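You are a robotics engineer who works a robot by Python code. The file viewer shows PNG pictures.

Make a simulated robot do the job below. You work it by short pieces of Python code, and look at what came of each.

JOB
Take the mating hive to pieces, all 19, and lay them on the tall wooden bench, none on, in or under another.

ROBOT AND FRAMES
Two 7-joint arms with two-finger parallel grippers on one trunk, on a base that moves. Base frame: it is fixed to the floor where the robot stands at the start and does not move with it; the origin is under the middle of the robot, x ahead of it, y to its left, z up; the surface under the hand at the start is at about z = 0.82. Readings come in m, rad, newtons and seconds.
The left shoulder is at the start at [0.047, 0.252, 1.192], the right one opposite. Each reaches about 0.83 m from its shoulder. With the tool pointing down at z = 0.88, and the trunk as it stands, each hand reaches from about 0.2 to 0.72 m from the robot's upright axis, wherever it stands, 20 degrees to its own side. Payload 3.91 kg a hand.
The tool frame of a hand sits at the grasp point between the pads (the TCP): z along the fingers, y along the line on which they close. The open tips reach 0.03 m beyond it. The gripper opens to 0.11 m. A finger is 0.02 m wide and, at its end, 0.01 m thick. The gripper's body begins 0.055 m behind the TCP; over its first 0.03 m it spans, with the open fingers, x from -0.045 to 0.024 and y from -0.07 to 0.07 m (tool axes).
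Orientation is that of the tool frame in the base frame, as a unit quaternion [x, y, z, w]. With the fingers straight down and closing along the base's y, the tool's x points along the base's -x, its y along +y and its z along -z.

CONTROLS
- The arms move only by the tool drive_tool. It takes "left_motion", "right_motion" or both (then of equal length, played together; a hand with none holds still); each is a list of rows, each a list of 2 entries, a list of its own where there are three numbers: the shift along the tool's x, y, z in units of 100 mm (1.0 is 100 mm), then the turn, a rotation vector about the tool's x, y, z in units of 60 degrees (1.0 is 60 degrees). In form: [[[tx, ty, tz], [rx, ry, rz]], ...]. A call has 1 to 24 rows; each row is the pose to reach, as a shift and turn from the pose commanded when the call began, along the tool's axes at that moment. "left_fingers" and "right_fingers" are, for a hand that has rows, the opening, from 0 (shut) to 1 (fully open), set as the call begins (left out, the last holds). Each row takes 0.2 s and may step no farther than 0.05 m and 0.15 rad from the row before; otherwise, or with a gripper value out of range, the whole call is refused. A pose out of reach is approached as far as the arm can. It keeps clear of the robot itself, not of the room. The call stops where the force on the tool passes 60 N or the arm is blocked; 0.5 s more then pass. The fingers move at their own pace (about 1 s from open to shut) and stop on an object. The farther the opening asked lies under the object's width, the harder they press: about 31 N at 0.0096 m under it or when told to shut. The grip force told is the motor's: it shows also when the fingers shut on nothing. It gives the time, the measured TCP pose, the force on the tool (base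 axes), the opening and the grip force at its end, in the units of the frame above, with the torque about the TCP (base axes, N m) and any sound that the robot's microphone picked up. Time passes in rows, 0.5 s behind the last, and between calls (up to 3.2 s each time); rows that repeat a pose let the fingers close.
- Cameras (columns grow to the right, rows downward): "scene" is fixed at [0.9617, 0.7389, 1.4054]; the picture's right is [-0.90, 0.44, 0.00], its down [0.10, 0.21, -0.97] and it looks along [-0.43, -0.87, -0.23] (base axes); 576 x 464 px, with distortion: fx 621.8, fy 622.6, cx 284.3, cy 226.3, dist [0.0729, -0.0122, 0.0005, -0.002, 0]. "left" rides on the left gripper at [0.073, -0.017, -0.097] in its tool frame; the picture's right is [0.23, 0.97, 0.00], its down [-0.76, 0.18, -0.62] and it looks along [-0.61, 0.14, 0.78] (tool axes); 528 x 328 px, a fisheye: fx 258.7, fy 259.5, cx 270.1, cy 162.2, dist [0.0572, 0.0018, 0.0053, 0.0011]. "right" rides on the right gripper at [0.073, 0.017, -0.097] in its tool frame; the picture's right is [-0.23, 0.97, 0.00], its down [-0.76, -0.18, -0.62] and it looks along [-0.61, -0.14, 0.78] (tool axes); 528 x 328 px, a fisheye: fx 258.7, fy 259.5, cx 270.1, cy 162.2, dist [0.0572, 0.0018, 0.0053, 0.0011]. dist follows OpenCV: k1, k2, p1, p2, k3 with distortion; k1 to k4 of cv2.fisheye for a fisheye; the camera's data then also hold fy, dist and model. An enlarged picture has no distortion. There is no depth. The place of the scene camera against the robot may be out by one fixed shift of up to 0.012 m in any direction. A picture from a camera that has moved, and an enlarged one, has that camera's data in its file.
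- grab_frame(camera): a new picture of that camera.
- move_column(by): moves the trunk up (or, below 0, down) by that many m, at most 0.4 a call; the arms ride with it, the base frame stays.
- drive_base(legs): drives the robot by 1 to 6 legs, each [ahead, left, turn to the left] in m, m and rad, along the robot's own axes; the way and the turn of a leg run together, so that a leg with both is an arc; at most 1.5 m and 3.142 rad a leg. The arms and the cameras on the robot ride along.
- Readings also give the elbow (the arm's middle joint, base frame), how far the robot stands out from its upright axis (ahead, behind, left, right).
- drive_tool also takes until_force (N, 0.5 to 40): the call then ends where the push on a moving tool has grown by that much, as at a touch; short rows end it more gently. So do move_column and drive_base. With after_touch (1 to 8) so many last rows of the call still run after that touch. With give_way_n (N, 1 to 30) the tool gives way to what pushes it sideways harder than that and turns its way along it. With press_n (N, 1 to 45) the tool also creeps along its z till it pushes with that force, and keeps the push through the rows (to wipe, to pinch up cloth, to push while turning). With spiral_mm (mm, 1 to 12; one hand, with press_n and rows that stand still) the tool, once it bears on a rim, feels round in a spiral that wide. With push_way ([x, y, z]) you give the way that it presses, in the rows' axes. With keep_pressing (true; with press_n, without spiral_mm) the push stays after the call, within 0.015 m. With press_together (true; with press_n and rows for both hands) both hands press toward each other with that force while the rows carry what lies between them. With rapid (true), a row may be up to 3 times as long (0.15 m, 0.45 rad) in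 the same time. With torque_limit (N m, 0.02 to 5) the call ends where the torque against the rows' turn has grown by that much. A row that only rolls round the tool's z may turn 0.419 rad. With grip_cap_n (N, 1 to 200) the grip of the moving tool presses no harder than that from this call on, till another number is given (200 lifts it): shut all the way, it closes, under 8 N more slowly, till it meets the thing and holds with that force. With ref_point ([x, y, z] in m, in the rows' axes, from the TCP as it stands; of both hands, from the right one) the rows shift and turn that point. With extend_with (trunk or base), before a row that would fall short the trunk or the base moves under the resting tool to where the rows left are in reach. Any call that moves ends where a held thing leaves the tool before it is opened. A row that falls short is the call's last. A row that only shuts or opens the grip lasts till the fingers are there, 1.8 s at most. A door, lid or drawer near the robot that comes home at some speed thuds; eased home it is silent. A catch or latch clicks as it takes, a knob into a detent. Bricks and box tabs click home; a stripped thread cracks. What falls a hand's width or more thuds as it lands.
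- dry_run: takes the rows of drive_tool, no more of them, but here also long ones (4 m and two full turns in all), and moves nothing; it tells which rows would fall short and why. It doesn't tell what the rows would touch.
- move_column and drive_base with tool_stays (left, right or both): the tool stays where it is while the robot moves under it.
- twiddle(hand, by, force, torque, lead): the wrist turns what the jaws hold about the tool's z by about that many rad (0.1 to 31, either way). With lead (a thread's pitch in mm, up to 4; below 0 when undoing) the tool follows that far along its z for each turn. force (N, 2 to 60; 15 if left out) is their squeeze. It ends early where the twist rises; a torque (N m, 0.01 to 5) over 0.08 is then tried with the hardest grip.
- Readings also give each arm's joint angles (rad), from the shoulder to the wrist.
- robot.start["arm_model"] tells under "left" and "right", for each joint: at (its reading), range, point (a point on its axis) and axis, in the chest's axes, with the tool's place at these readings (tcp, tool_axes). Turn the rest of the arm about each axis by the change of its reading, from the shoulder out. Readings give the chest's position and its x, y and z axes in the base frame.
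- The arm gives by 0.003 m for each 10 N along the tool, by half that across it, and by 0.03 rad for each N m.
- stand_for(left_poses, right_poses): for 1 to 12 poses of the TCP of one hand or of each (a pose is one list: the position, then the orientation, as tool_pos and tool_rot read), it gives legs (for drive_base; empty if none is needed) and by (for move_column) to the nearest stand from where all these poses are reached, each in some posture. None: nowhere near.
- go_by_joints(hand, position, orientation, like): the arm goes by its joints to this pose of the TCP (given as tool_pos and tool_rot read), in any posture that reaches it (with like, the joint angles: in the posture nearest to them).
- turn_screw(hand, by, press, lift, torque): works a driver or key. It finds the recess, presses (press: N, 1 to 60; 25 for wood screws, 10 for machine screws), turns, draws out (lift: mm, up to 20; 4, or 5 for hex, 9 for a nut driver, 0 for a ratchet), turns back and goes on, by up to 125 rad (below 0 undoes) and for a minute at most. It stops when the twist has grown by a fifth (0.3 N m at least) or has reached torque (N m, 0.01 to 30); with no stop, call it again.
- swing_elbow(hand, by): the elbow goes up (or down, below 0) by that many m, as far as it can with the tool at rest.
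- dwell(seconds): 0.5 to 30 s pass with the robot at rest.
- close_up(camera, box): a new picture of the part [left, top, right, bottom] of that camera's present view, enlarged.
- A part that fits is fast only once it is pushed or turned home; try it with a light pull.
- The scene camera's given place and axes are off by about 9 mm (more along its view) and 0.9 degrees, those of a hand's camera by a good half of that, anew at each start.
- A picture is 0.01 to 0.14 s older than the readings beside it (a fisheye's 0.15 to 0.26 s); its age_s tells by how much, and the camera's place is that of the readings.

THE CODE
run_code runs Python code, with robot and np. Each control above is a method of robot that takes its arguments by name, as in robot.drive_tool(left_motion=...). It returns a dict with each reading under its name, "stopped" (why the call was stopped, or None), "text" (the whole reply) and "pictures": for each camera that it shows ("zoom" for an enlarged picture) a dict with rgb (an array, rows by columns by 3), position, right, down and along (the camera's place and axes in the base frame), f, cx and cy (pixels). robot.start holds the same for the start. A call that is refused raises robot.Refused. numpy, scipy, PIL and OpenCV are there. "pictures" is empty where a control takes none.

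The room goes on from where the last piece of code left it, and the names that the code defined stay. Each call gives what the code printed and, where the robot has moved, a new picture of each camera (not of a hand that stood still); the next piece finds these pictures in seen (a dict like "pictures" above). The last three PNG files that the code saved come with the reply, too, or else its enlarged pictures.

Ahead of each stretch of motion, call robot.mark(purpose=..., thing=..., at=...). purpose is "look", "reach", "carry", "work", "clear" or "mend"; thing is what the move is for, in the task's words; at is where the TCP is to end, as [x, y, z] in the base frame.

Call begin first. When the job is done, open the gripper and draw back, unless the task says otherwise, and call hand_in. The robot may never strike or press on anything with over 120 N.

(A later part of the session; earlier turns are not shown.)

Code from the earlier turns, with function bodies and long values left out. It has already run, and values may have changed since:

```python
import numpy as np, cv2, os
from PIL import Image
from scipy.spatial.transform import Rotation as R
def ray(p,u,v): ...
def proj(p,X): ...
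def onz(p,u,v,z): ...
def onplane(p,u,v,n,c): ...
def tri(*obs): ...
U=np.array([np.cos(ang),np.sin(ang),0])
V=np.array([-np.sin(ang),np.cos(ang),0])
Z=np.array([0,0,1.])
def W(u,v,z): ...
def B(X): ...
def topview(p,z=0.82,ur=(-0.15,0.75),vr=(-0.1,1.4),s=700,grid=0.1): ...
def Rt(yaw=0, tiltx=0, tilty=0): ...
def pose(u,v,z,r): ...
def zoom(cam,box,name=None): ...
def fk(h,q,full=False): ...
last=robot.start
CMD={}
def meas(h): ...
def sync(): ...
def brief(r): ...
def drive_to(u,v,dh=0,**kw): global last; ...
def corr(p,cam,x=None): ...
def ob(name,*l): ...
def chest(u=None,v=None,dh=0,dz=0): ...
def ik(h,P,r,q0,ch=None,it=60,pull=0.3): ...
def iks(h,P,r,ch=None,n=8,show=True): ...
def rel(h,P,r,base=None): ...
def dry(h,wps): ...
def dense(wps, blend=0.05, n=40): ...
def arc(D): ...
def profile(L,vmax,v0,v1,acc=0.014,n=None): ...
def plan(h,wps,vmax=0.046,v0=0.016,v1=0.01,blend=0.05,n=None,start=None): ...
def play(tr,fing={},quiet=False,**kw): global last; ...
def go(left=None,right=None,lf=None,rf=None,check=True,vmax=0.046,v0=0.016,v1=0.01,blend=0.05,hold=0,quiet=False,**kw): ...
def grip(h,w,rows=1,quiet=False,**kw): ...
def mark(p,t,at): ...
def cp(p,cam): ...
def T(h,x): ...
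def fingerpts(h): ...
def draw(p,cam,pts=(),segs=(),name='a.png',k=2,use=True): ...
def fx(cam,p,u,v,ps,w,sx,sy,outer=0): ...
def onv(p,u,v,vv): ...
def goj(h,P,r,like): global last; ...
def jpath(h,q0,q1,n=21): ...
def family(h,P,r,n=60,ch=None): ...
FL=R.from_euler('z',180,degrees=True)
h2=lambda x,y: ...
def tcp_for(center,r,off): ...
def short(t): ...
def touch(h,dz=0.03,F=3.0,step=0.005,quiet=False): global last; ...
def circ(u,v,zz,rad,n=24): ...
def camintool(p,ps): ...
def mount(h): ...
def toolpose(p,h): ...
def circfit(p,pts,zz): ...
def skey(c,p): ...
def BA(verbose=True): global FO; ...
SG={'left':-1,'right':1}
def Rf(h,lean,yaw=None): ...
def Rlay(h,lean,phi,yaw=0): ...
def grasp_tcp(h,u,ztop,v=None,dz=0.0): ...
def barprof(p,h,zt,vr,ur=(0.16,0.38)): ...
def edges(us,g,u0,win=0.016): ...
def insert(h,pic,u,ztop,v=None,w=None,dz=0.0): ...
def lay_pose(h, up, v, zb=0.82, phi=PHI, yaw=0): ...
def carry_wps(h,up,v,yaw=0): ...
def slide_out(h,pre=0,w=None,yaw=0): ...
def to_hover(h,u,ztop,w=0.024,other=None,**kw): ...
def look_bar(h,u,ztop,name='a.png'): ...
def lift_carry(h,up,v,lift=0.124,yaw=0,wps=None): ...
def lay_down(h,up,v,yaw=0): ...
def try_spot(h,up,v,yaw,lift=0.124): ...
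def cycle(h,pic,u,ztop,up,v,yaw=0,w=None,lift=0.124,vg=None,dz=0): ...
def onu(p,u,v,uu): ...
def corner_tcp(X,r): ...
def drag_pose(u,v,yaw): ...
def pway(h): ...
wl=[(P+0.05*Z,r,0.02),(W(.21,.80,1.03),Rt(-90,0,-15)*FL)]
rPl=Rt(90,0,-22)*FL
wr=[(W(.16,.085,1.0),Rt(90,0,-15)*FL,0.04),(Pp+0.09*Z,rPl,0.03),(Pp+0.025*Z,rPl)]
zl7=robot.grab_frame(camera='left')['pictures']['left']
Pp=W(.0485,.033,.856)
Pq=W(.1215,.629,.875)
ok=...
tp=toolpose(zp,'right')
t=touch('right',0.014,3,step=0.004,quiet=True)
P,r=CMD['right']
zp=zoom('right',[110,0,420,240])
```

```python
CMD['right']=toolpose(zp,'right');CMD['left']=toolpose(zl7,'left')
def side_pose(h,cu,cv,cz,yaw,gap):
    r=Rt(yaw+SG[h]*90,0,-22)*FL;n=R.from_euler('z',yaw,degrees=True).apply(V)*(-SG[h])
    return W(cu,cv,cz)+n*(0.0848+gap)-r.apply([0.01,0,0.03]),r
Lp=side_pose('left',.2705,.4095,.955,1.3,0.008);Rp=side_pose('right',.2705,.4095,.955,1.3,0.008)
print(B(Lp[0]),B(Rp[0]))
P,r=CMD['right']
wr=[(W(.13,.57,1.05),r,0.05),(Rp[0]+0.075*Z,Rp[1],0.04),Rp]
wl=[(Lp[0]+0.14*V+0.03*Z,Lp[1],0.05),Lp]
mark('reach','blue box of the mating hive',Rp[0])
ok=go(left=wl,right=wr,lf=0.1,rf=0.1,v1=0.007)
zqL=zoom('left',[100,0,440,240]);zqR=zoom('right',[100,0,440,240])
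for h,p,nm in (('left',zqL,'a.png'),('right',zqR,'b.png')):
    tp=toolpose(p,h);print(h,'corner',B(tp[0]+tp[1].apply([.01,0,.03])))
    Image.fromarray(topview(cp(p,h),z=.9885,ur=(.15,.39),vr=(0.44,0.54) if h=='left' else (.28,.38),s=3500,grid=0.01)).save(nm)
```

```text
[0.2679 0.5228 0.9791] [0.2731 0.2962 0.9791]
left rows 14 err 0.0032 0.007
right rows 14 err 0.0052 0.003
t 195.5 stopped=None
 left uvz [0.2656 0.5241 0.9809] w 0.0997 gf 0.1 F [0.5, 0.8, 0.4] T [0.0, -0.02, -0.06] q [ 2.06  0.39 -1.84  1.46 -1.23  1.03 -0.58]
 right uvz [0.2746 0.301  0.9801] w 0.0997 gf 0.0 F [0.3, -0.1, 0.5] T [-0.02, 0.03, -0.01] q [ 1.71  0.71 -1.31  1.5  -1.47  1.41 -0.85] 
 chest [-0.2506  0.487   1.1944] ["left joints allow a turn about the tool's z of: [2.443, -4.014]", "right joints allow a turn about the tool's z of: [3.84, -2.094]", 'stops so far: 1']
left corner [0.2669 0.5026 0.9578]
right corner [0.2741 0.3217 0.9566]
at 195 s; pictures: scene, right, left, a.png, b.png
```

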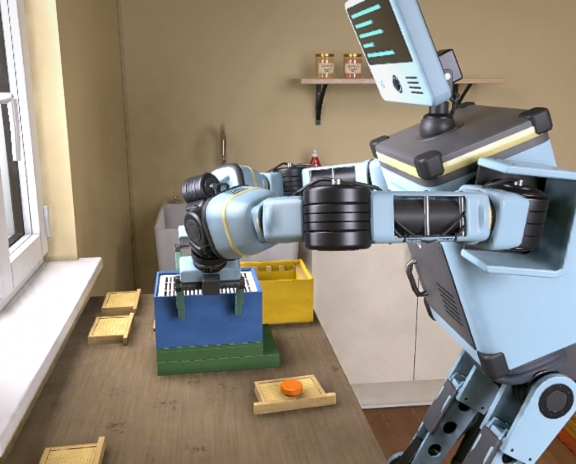

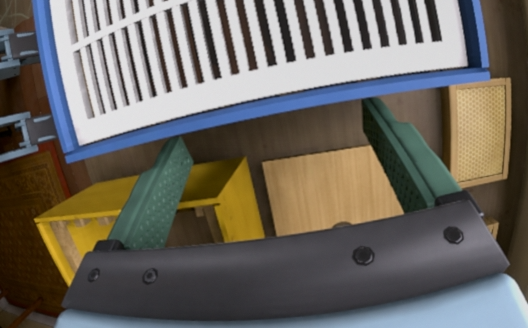

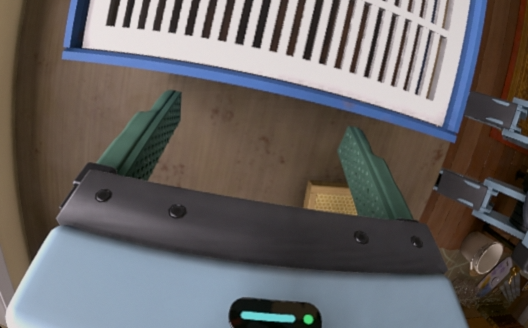

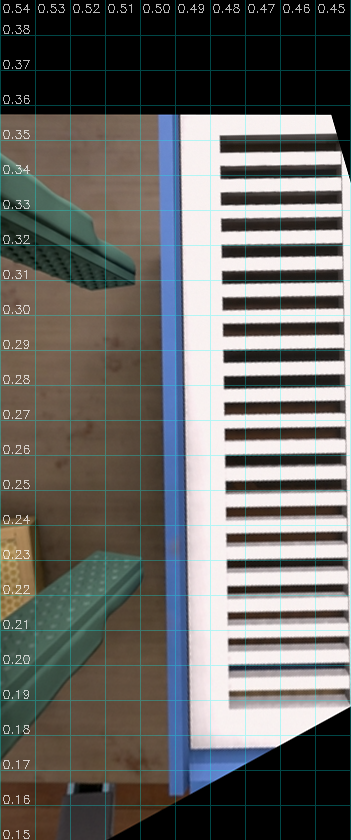

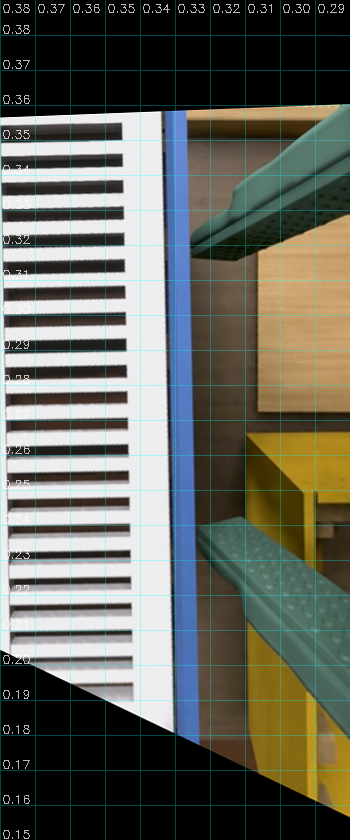

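```python
CMD['left']=toolpose(zqL,'left');CMD['right']=toolpose(zqR,'right')
Lp=side_pose('left',.2705,.4087,.956,1.1,0.0015);Rp=side_pose('right',.272,.4098,.956,1.4,0.0015)
def rigid(ps,c0,c1,dyaw):
    Q=R.from_euler('z',dyaw,degrees=True);return (c1+Q.apply(ps[0]-c0),Q*ps[1])
c0=W(.2705,.4095,.956)
BOXW=[(W(.2705,.4095,.98),0),(W(.21,.58,.98),3),(W(.124,.607,.965),4.8),(W(.124,.607,.90),4.8)]
print(robot.dry_run(left_motion=[rel('left',*rigid(Lp,c0,c,y)) for c,y in BOXW],right_motion=[rel('right',*rigid(Rp,c0,c,y)) for c,y in BOXW])['text'])
```

```text
every row is in reach
at 195 s; pictures: scene
```

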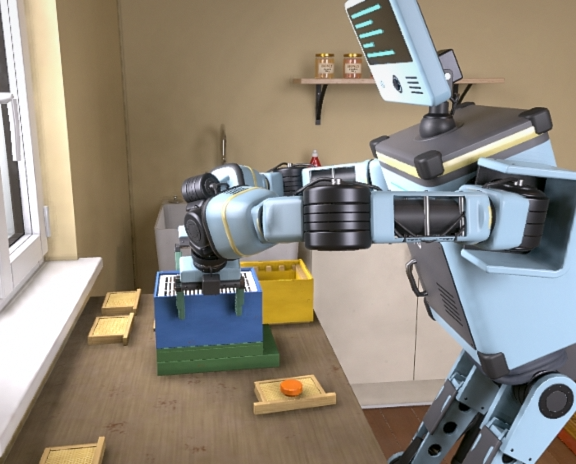

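```python
play({'left':[Lp],'right':[Rp]},quiet=True)
def refpt(c): P,r=CMD['right'];return list(map(float,r.inv().apply(c-P)))
zero=[[0,0,0],[0,0,0]]
try:
    last=robot.drive_tool(left_motion=[zero]*4,right_motion=[zero]*4,press_n=25,press_together=True,ref_point=refpt(c0))
    print(last['text']);brief(last)
except robot.Refused as e: print('refused',e)
```

```text
time_s: 197.0
left_tool_pos: [0.5779, -0.3632, 0.9786]
left_tool_rot: [-0.581, 0.794, -0.103, -0.146]
left_ft_force: [7.1, 25.0, 0.5]
left_mean force: [4.84, 15.03, 0.16]
left_ft_torque: [0.56, -0.17, -0.26]
left_width: 0.0997
left_finger_force: 0.1
left_joint angles: [2.049, 0.349, -1.836, 1.41, -1.227, 1.059, -0.586]
left_elbow: [0.5076, -0.0113, 1.2178]
right_tool_pos: [0.5142, -0.5625, 0.9786]
right_tool_rot: [0.794, 0.582, 0.141, -0.105]
right_ft_force: [-6.9, -22.3, -0.5]
right_mean force: [-4.16, -13.48, -0.11]
right_ft_torque: [-0.54, 0.16, 0.28]
right_width: 0.0996
right_finger_force: 0.1
right_joint angles: [1.716, 0.688, -1.318, 1.497, -1.492, 1.424, -0.822]
right_elbow: [0.2029, -0.7337, 1.135]
left joints allow a turn about the tool's z of: [2.443, -4.014]
right joints allow a turn about the tool's z of: [3.84, -2.094]
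trunk travel left (down, up): [-0.446, 0.068]
robot x, y, heading: [0.0455, -0.2096, -0.33]
stands out: [0.622, 0.28, 0.414, 0.516]
chest position: [0.0745, -0.2201, 1.1944]
chest axes: [[0.8817, -0.3028, -0.3619], [0.3248, 0.9458, -0.0002], [0.3423, -0.1174, 0.9322]]
stops so far: 1
t 197.0 stopped=None
 left uvz [0.272  0.5137 0.9786] w 0.0997 gf 0.1 F [7.1, 25.0, 0.5] T [0.56, -0.17, -0.26] q [ 2.05  0.35 -1.84  1.41 -1.23  1.06 -0.59]
 right uvz [0.2759 0.3045 0.9786] w 0.0996 gf 0.1 F [-6.9, -22.3, -0.5] T [-0.54, 0.16, 0.28] q [ 1.72  0.69 -1.32  1.5  -1.49  1.42 -0.82] 
 chest [-0.2507  0.4871  1.1944] ["left joints allow a turn about the tool's z of: [2.443, -4.014]", "right joints allow a turn about the tool's z of: [3.84, -2.094]", 'stops so far: 1']
at 197 s; pictures: scene, right, left
```

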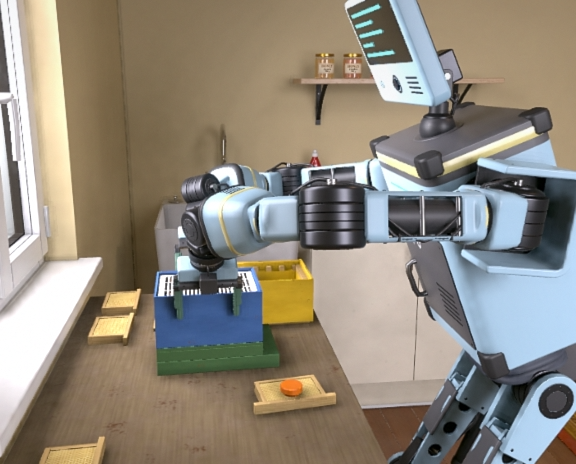

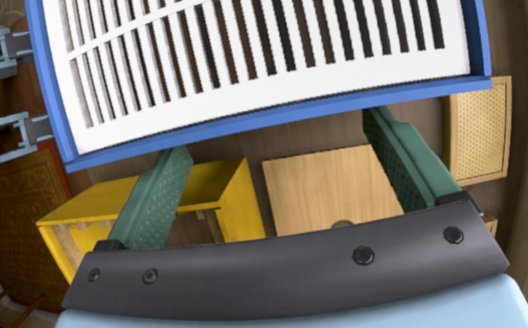

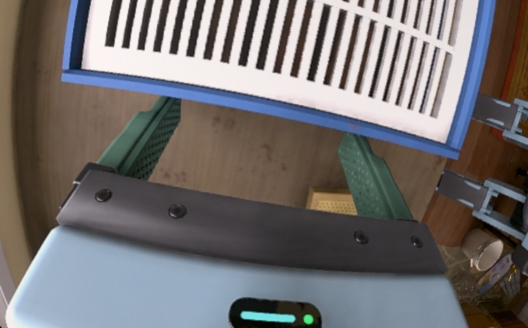

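```python
BC=c0.copy()
def both(steps,press=27,**kw):
    global last,BC
    args={}
    for h in ('left','right'):
        ri=CMD[h][1].inv();args[h+'_motion']=[[list(map(float,ri.apply(d)*10)),list(map(float,ri.apply(Z*y/60)))] for d,y in steps]
    last=robot.drive_tool(**args,press_n=press,press_together=True,ref_point=refpt(BC),**kw)
    d,y=steps[-1]
    if not last['stopped']:
        for h in ('left','right'):CMD[h]=rigid(CMD[h],BC,BC+d,y)
        BC=BC+d
    brief(last);print('mid',B((meas('left')[0]+meas('right')[0])/2),'BC',B(BC))
mark('carry','blue box of the mating hive',W(.135,.502,.924))
both([(Z*d,0) for d in (0.003,0.008,0.015,0.022,0.025,0.025)])
zs19=zoom('scene',[140,250,350,420],'a.png')
```

```text
t 198.4 stopped=None
 left uvz [0.2713 0.513  1.0017] w 0.0997 gf 0.1 F [9.0, 25.7, -0.5] T [0.66, -0.2, -0.23] q [ 2.08  0.35 -1.82  1.41 -1.21  1.1  -0.58]
 right uvz [0.2756 0.3054 1.0041] w 0.0997 gf 0.1 F [-8.9, -25.4, -0.5] T [-0.66, 0.16, 0.33] q [ 1.76  0.68 -1.3   1.5  -1.48  1.47 -0.8 ] 
 chest [-0.2505  0.4871  1.1944] ["left joints allow a turn about the tool's z of: [2.443, -4.014]", "right joints allow a turn about the tool's z of: [3.84, -2.094]", 'stops so far: 1']
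mid [0.2734 0.4092 1.0029] BC [0.2705 0.4095 0.981 ]
at 198 s; pictures: scene, right, left, a.png
```

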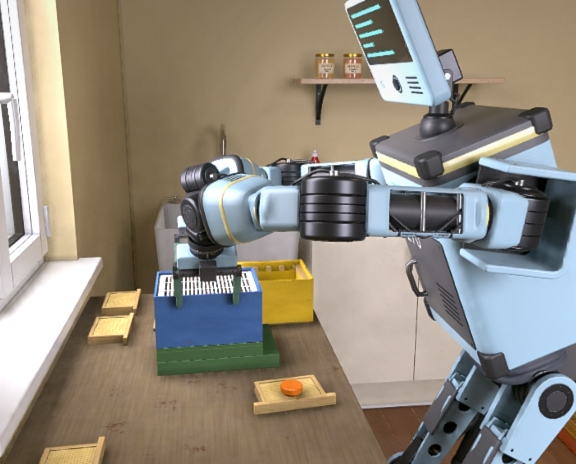

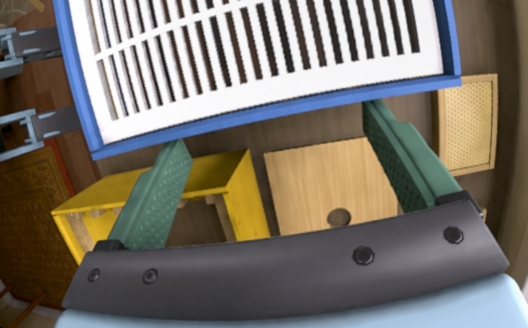

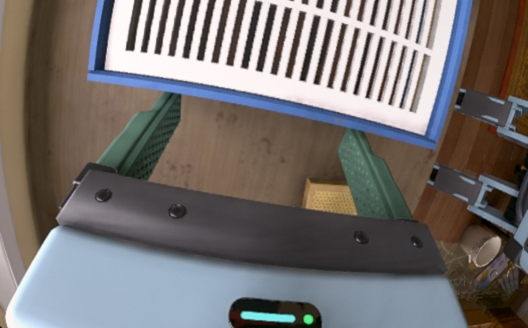

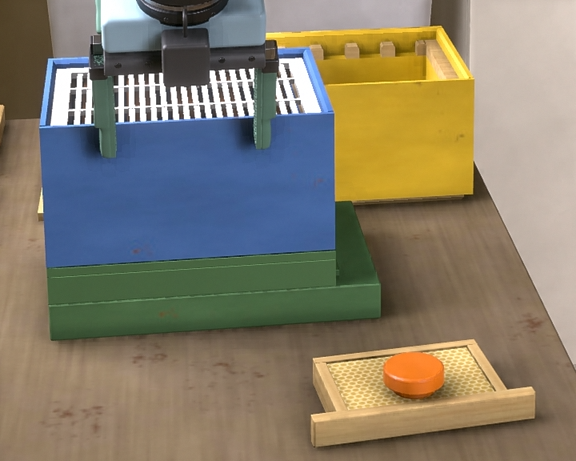

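```python
last=robot.dwell(seconds=0.5);print(last['text'])
```

```text
time_s: 198.9
left_tool_pos: [0.5778, -0.3627, 1.0025]
left_tool_rot: [-0.582, 0.794, -0.101, -0.143]
left_ft_force: [7.7, 27.0, 0.4]
left_mean force: [8.04, 26.35, -0.31]
left_ft_torque: [0.62, -0.17, -0.24]
left_width: 0.0997
left_finger_force: 0.1
left_joint angles: [2.086, 0.351, -1.813, 1.41, -1.206, 1.105, -0.579]
left_elbow: [0.5065, -0.0101, 1.226]
right_tool_pos: [0.5142, -0.5616, 1.0043]
right_tool_rot: [0.796, 0.58, 0.138, -0.102]
right_ft_force: [-7.8, -25.7, -1.2]
right_mean force: [-7.92, -25.57, -1.08]
right_ft_torque: [-0.66, 0.16, 0.31]
right_width: 0.0997
right_finger_force: 0.1
right_joint angles: [1.758, 0.684, -1.302, 1.499, -1.475, 1.471, -0.801]
right_elbow: [0.207, -0.7307, 1.1443]
trunk travel left (down, up): [-0.446, 0.068]
robot x, y, heading: [0.0455, -0.2096, -0.33]
stands out: [0.622, 0.28, 0.413, 0.516]
chest position: [0.0745, -0.2202, 1.1944]
chest axes: [[0.8816, -0.3028, -0.362], [0.3248, 0.9458, 0.0], [0.3423, -0.1175, 0.9322]]
stops so far: 1
at 199 s; pictures: scene
```

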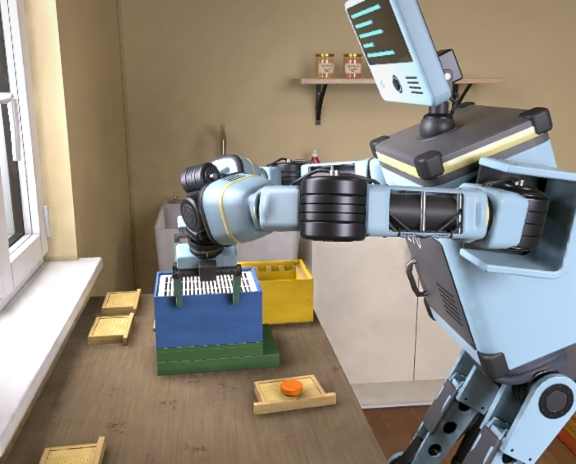

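```python
mark('mend','blue box of the mating hive',meas('right')[0]-0.012*Z)
args={h+'_motion':[[list(map(float,CMD[h][1].inv().apply(-Z*d)*10)),[0,0,0]] for d in (0.003,0.006,0.009,0.012)] for h in ('left','right')}
last=robot.drive_tool(**args);brief(last)
for h in ('left','right'):CMD[h]=(CMD[h][0]-0.012*Z,CMD[h][1])
```

```text
t 200.1 stopped=None
 left uvz [0.272  0.5137 0.9903] w 0.0997 gf 0.0 F [8.2, 25.7, 0.5] T [0.64, -0.19, -0.25] q [ 2.06  0.35 -1.82  1.4  -1.22  1.09 -0.58]
 right uvz [0.2762 0.3047 0.9919] w 0.0997 gf 0.1 F [-7.0, -24.7, 0.3] T [-0.6, 0.17, 0.31] q [ 1.74  0.68 -1.31  1.49 -1.48  1.45 -0.81] 
 chest [-0.2507  0.4872  1.1944] ["left joints allow a turn about the tool's z of: [2.443, -4.014]", "right joints allow a turn about the tool's z of: [3.84, -2.094]", 'stops so far: 1']
at 200 s; pictures: scene, right, left
```

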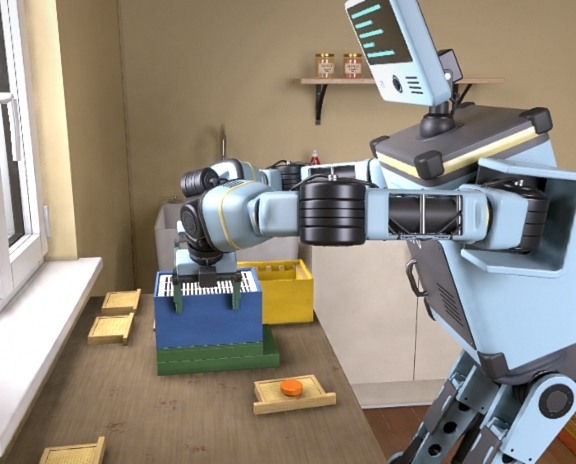

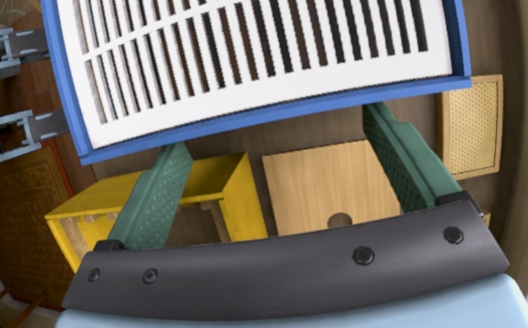

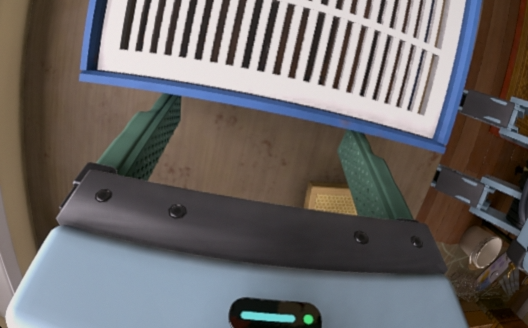

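```python
def side_pose(h,cu,cv,cz,yaw,gap,lean=45):
    r=Rt(yaw+SG[h]*90,0,-lean)*FL;n=R.from_euler('z',yaw,degrees=True).apply(V)*(-SG[h])
    return W(cu,cv,cz)+n*(0.0848+gap)-r.apply([0.01,0,0.03]),r
for h in ('left','right'):
    P,r=meas(h);CMD[h]=(P+SG[h]*0.0055*V,CMD[h][1])
Lp=side_pose('left',.2705,.4087,.960,1.1,0.002);Rp=side_pose('right',.272,.4098,.960,1.4,0.002)
c0=W(.2705,.4095,.960)
BOXW=[(W(.2705,.4095,.985),0),(W(.21,.58,.985),3),(W(.124,.607,.97),4.8),(W(.124,.607,.905),4.8)]
t=robot.dry_run(left_motion=[rel('left',*Lp)]+[rel('left',*rigid(Lp,c0,c,y)) for c,y in BOXW],right_motion=[rel('right',*Rp)]+[rel('right',*rigid(Rp,c0,c,y)) for c,y in BOXW])['text'];print(t)
if 'every row' in t:
    mark('mend','blue box of the mating hive',Rp[0])
    go(left=[side_pose('left',.2705,.4087,.965,1.1,0.007,30)+(0.02,),Lp],right=[side_pose('right',.272,.4098,.965,1.4,0.007,30)+(0.02,),Rp],v0=0.015,v1=0.012)
    last=robot.drive_tool(left_motion=[zero]*5,right_motion=[zero]*5,press_n=27,press_together=True,ref_point=refpt(c0));brief(last)
```

```text
every row is in reach
left rows 6 err 0.0028 0.004
right rows 6 err 0.0033 0.017
t 201.8 stopped=None
 left uvz [0.2673 0.5217 0.9758] w 0.0997 gf 0.1 F [2.4, 10.3, -0.5] T [0.19, -0.08, -0.08] q [ 1.83  0.56 -1.64  1.51 -1.1   0.83 -0.84]
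 right uvz [0.2722 0.2963 0.9755] w 0.0996 gf 0.0 F [-1.7, -9.5, 0.8] T [-0.13, 0.04, 0.19] q [ 1.52  0.79 -1.13  1.46 -1.22  1.25 -1.08] 
 chest [-0.2506  0.487   1.1943] ["left joints allow a turn about the tool's z of: [2.269, -4.712]", "right joints allow a turn about the tool's z of: [4.712, -1.92]", 'stops so far: 1']
t 202.9 stopped=None
 left uvz [0.2679 0.522  0.9751] w 0.0997 gf 0.1 F [8.1, 27.4, 1.1] T [0.4, -0.1, -0.24] q [ 1.84  0.55 -1.64  1.5  -1.11  0.84 -0.83]
 right uvz [0.2725 0.2966 0.9759] w 0.0997 gf 0.3 F [-8.0, -24.6, 0.3] T [-0.36, 0.15, 0.3] q [ 1.52  0.79 -1.13  1.46 -1.23  1.26 -1.07] 
 chest [-0.2508  0.4873  1.1944] ["left joints allow a turn about the tool's z of: [2.269, -4.712]", "right joints allow a turn about the tool's z of: [4.712, -1.92]", 'stops so far: 1']
at 203 s; pictures: scene, right, left
```

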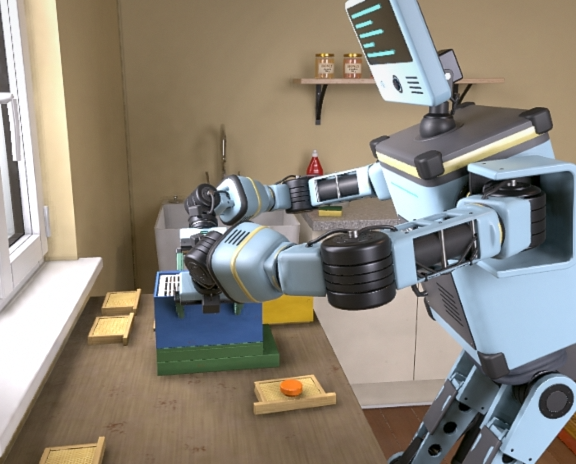

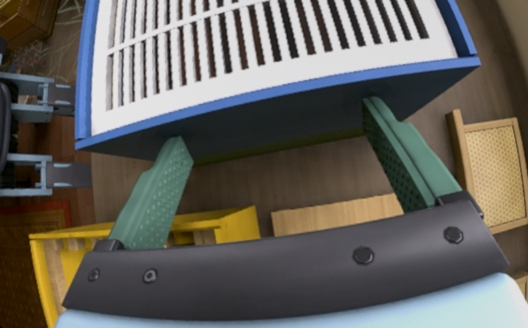

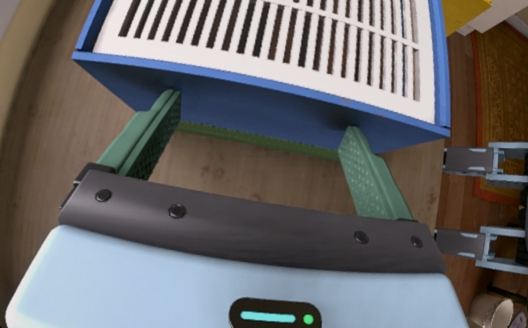

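```python
BC=c0.copy();mark('carry','blue box of the mating hive',W(.135,.495,.92))
both([(Z*d,0) for d in (0.002,0.005,0.009,0.012,0.012)],press=28)
zs19=zoom('scene',[140,300,290,390],'a.png')
```

```text
t 204.4 stopped=None
 left uvz [0.2682 0.5216 0.9841] w 0.0997 gf 0.1 F [8.5, 27.2, -5.5] T [0.55, -0.16, -0.25] q [ 1.86  0.55 -1.64  1.51 -1.11  0.86 -0.81]
 right uvz [0.2741 0.2969 0.9868] w 0.0996 gf 0.1 F [-8.2, -26.6, -4.7] T [-0.55, 0.17, 0.36] q [ 1.54  0.79 -1.13  1.47 -1.23  1.28 -1.05] 
 chest [-0.2496  0.4858  1.195 ] ["left joints allow a turn about the tool's z of: [2.269, -4.712]", "right joints allow a turn about the tool's z of: [4.189, -1.92]", 'stops so far: 1']
mid [0.2711 0.4093 0.9854] BC [0.2705 0.4095 0.972 ]
at 204 s; pictures: scene, right, left, a.png
```

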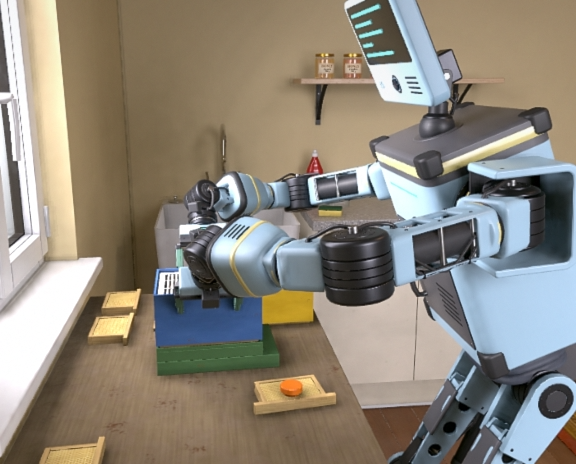

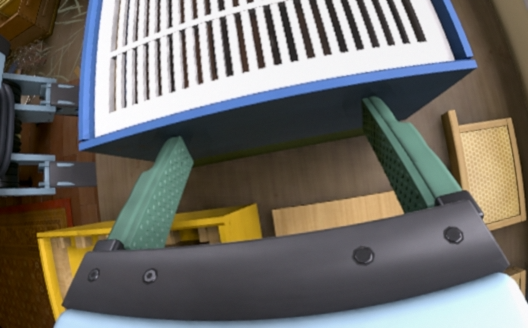

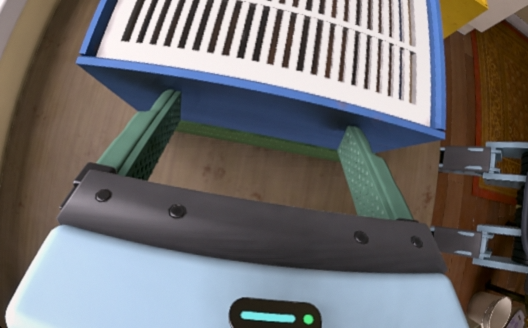

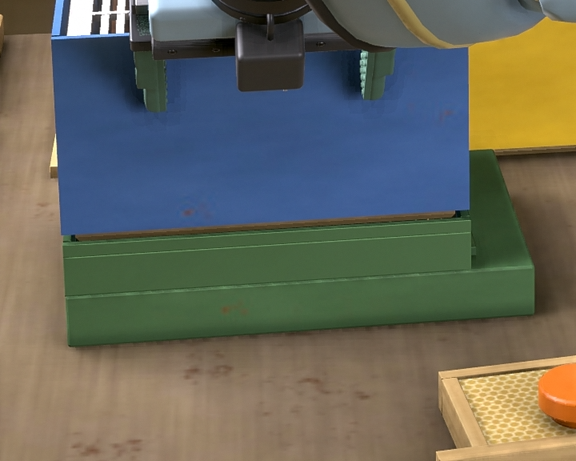

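```python
def snap(): return {h:robot.grab_frame(camera=h)['pictures'][h] for h in ('left','right')}
def shift(a,b,box):
    x0,y0,x1,y1=box;f=lambda p:p['rgb'][y0:y1,x0:x1].astype(np.float32).mean(2)
    return np.round(cv2.phaseCorrelate(f(a),f(b),cv2.createHanningWindow((x1-x0,y1-y0),cv2.CV_32F))[0],2)
A0=snap()
both([(Z*d,0) for d in (0.004,0.009,0.014,0.017)],press=31)
A1=snap();print([shift(A0[h],A1[h],(200,40,340,125)) for h in A0])
zs19=zoom('scene',[140,300,290,390],'a.png')
```

```text
t 205.7 stopped=None
 left uvz [0.2693 0.5205 1.0004] w 0.0997 gf 0.0 F [9.7, 28.6, -4.7] T [0.56, -0.16, -0.23] q [ 1.88  0.56 -1.63  1.52 -1.1   0.88 -0.79]
 right uvz [0.2732 0.2961 1.0027] w 0.0996 gf 0.1 F [-9.1, -28.9, -5.6] T [-0.58, 0.15, 0.34] q [ 1.57  0.79 -1.12  1.48 -1.22  1.3  -1.02] 
 chest [-0.2497  0.4858  1.195 ] ["left joints allow a turn about the tool's z of: [2.269, -4.712]", "right joints allow a turn about the tool's z of: [4.189, -1.92]", 'stops so far: 1']
mid [0.2712 0.4083 1.0015] BC [0.2705 0.4095 0.989 ]
[array([-0.11,  0.02]), array([0.07, 0.07])]
at 206 s; pictures: scene, right, left, a.png
```

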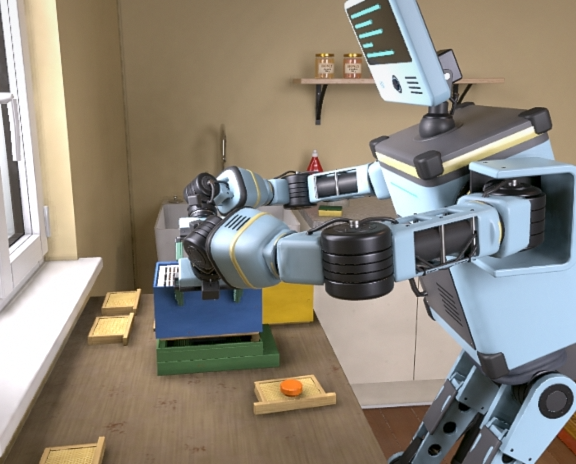

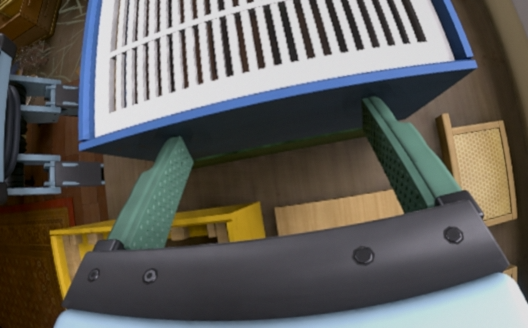

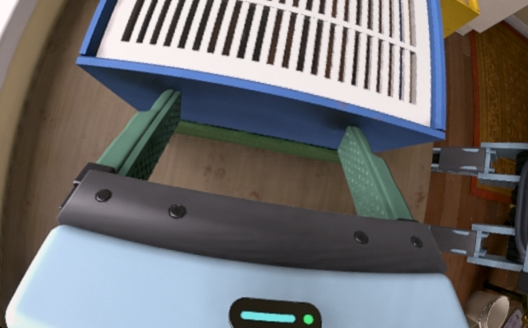

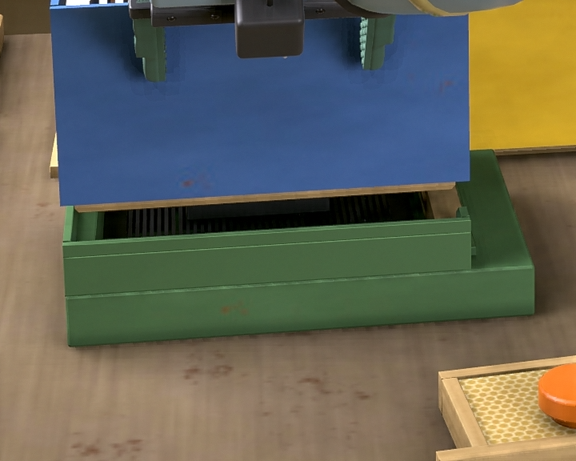

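```python
def bplan(wps,vmax=0.03,v0=0.008,v1=0.006,blend=0.02):
    I=R.identity();tr=plan(None,[(p,R.from_euler('z',y,degrees=True)) for p,y in wps],vmax,v0,v1,blend,start=(BC,I))
    return [(p-BC,np.degrees(r.as_rotvec()[2])) for p,r in tr]
st_=bplan([(W(.126,.604,.99),4.8),(W(.124,.607,.955),4.8)]);print(len(st_))
both(st_,press=31)
A2=snap();print([shift(A0[h],A2[h],(200,40,340,125)) for h in A0])
zs19=zoom('scene',[215,290,375,440]);draw(zs19,'scene',name='a.png')
zqL=zoom('left',[60,0,470,200]);zqR=zoom('right',[60,0,490,200])
for h,p,nm in (('left',zqL,'b.png'),('right',zqR,'c.png')):
    tp=toolpose(p,h);print(h,'corner',B(tp[0]+tp[1].apply([.01,0,.03])))
    Image.fromarray(topview(cp(p,h),z=.979,ur=(0,.25),vr=(0.58,0.72) if h=='left' else (.49,.63),s=3500,grid=0.01)).save(nm)
```

```text
12
t 208.6 stopped=None
 left uvz [0.1152 0.7068 0.9804] w 0.0998 gf 0.1 F [1.4, 13.1, 28.3] T [-0.29, 0.54, -0.14] q [ 1.75  1.31 -1.61  2.15 -1.12  0.81 -0.9 ]
 right uvz [0.1316 0.5149 0.9698] w 0.0997 gf 0.0 F [0.2, 0.8, 0.3] T [0.01, 0.0, -0.01] q [ 1.49  0.52 -1.3   1.93 -1.63  1.   -0.43] 
 chest [-0.2503  0.4882  1.1949] ["left joints allow a turn about the tool's z of: [2.094, -4.189]", "right joints allow a turn about the tool's z of: [3.491, -2.443]", 'stops so far: 1']
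mid [0.1234 0.6108 0.9751] BC [0.124 0.607 0.955]
[array([-15.03, -12.43]), array([-17.14,  16.01])]
left corner [0.1172 0.6766 0.9674]
right corner [0.1284 0.544  0.9554]
at 209 s; pictures: scene, right, left, a.png, b.png, c.png
```

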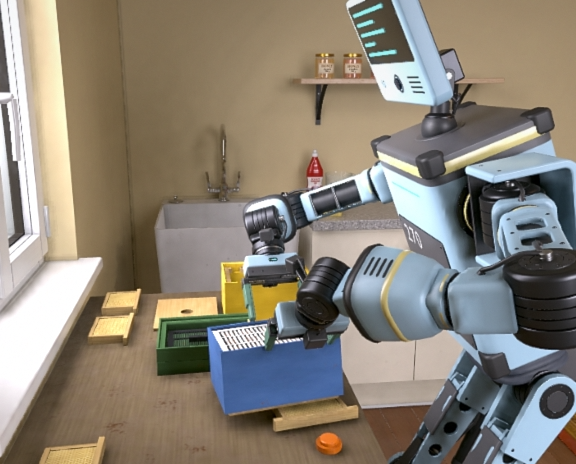

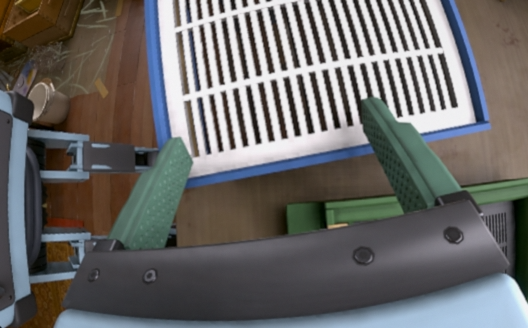

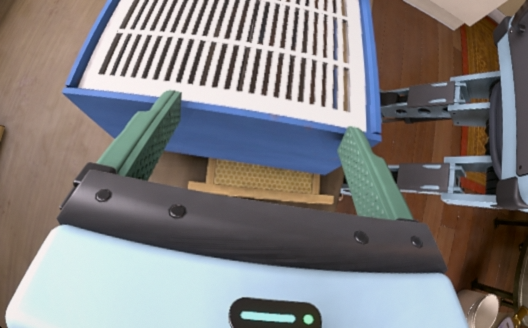

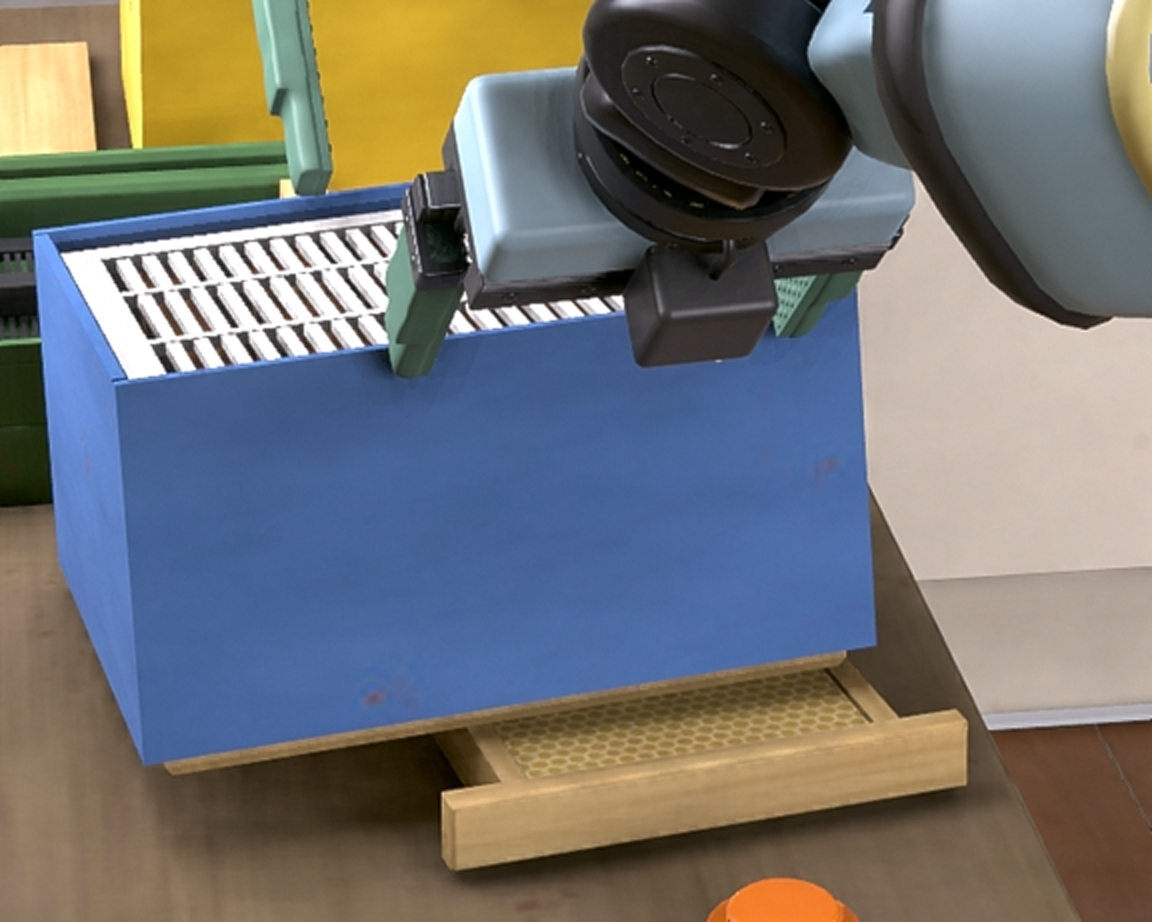

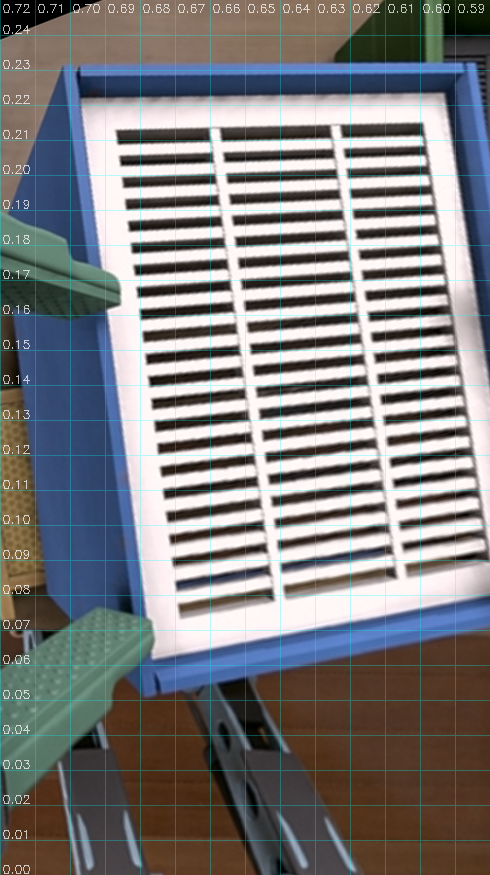

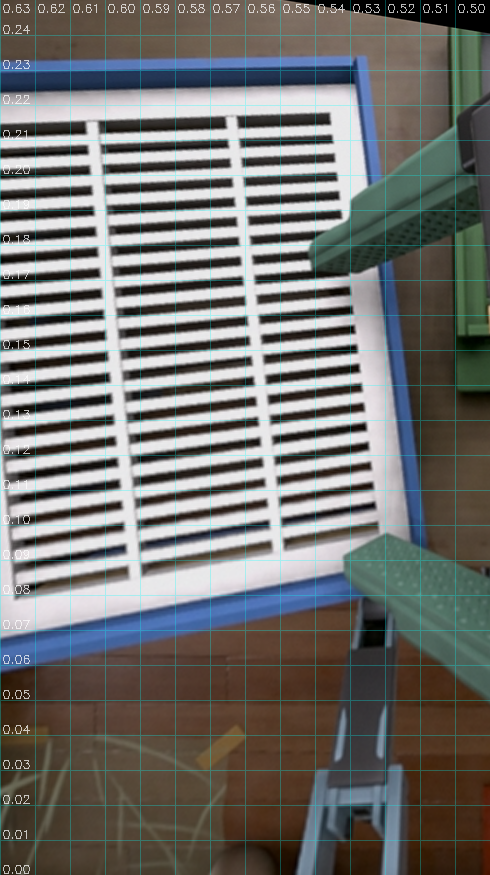

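```python
print(last['text'])
mark('mend','blue box of the mating hive',meas('left')[0]+0.06*Z)
args={}
for h in ('left','right'):
    ri=meas(h)[1].inv();args[h+'_motion']=[[list(map(float,ri.apply(Z*d-SG[h]*V*d*0.35)*10)),[0,0,0]] for d in (0.005,0.012,0.025,0.045,0.065)]
last=robot.drive_tool(**args);brief(last)
A3=snap()
for h in A3: CMD[h]=toolpose(A3[h],h)
zs19=zoom('scene',[145,290,375,464]);draw(zs19,'scene',name='a.png')
```

```text
time_s: 208.6
left_tool_pos: [0.4916, -0.1299, 0.9804]
left_tool_rot: [-0.573, 0.72, -0.241, -0.31]
left_ft_force: [1.4, 13.1, 28.3]
left_ft_torque: [-0.29, 0.54, -0.14]
left_width: 0.0998
left_finger_force: 0.1
left_joint angles: [1.751, 1.306, -1.609, 2.15, -1.122, 0.812, -0.897]
left_elbow: [0.3847, 0.2729, 1.1639]
right_tool_pos: [0.4453, -0.3169, 0.9698]
right_tool_rot: [0.72, 0.579, 0.3, -0.238]
right_ft_force: [0.2, 0.8, 0.3]
right_ft_torque: [0.01, 0.0, -0.01]
right_width: 0.0997
right_finger_force: 0.0
right_joint angles: [1.491, 0.524, -1.299, 1.927, -1.627, 1.002, -0.426]
right_elbow: [0.228, -0.6885, 1.0652]
left joints allow a turn about the tool's z of: [2.094, -4.189]
right joints allow a turn about the tool's z of: [3.491, -2.443]
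trunk travel left (down, up): [-0.446, 0.068]
robot x, y, heading: [0.0455, -0.2094, -0.328]
stands out: [0.482, 0.28, 0.634, 0.461]
chest position: [0.0752, -0.2192, 1.1949]
chest axes: [[0.8825, -0.3029, -0.3599], [0.3243, 0.9459, -0.0008], [0.3407, -0.116, 0.933]]
stops so far: 1
t 210.0 stopped=None
 left uvz [0.1131 0.7222 1.035 ] w 0.0997 gf 0.0 F [-0.5, 0.5, -0.5] T [0.01, -0.01, 0.02] q [ 1.83  1.37 -1.52  2.18 -1.05  0.96 -0.84]
 right uvz [0.1338 0.4918 1.0355] w 0.0997 gf 0.1 F [-0.4, 0.3, -0.3] T [0.0, 0.0, 0.01] q [ 1.58  0.58 -1.21  1.99 -1.51  1.1  -0.39] 
 chest [-0.2495  0.4871  1.1957] ["left joints allow a turn about the tool's z of: [2.094, -3.84]", "right joints allow a turn about the tool's z of: [3.316, -2.618]", 'stops so far: 1']
at 210 s; pictures: scene, right, left, a.png
```

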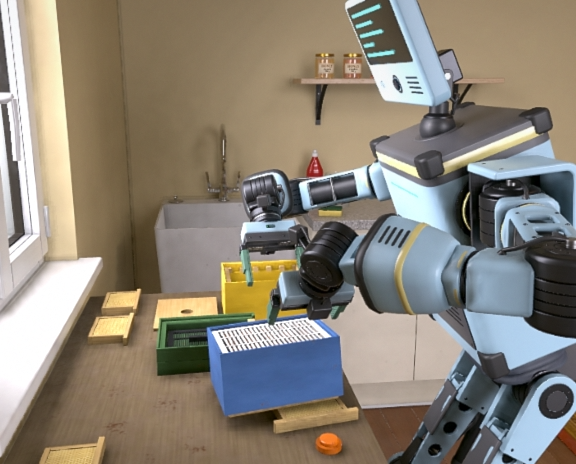

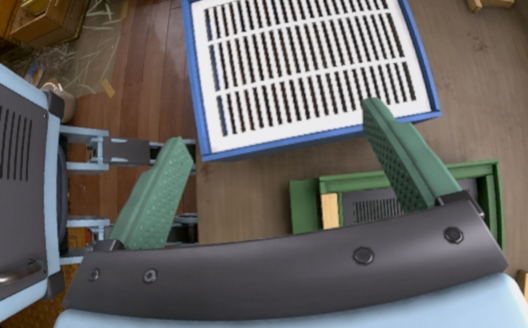

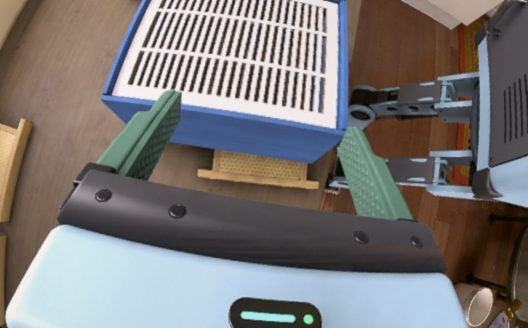

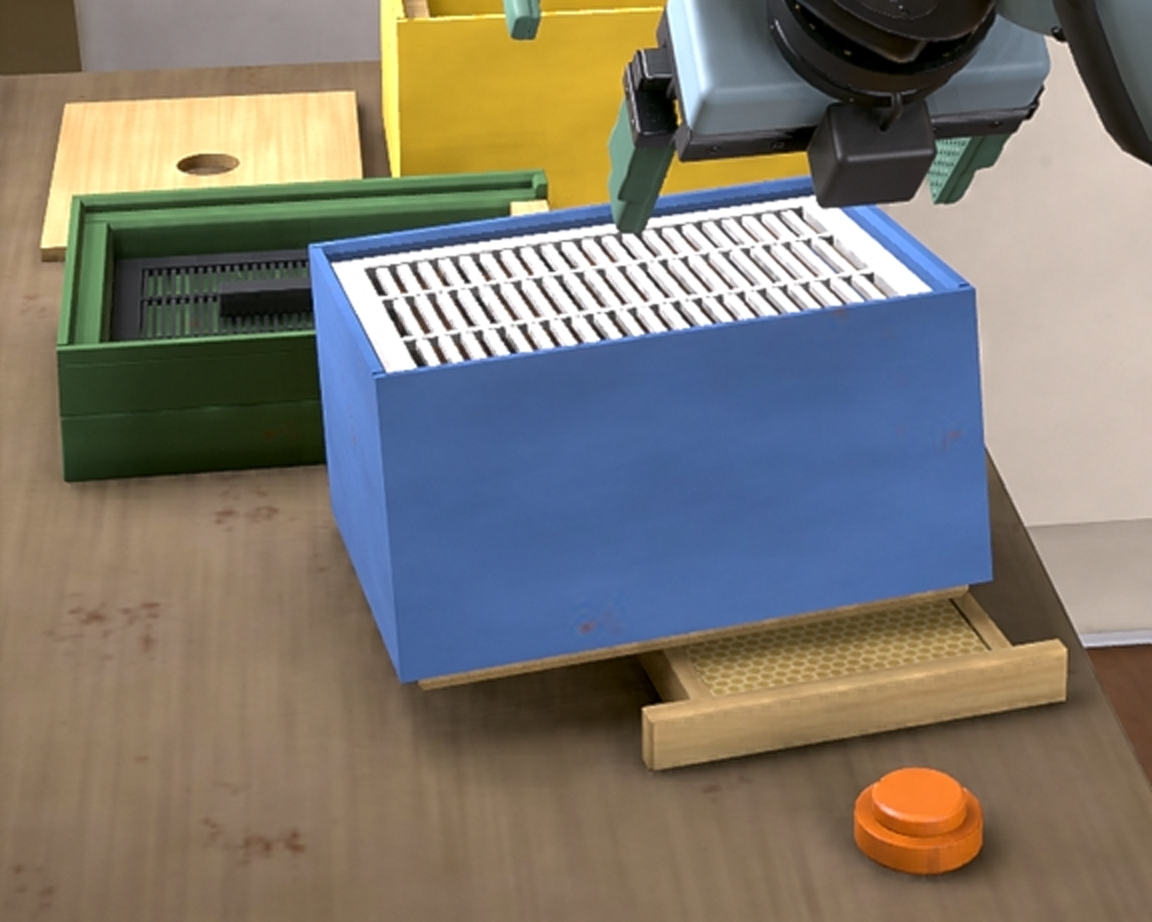

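```python
zl8=zoom('left',[80,0,380,215]);draw(zl8,'left',name='a.png')
zr8=zoom('right',[170,0,460,175]);draw(zr8,'right',name='b.png')
c=cp(zs19,'scene')
print('frame lugs',B(onz(c,*h2(642,708),.8385)),B(onz(c,*h2(1066,648),.8385)),B(onz(c,*h2(653,712),.8385)))
print('plug',B(onz(c,*h2(920,795),.8345)))
Image.fromarray(topview(cp(zl8,'left'),z=.8385,ur=(-.03,.28),vr=(0.6,0.85),s=3000,grid=0.02)).save('c.png')
```

```text
frame lugs [0.168  0.7284 0.8385] [0.0144 0.7092 0.8385] [0.1646 0.7315 0.8385]
plug [0.0833 0.7876 0.8345]
at 210 s; pictures: a.png, b.png, c.png
```

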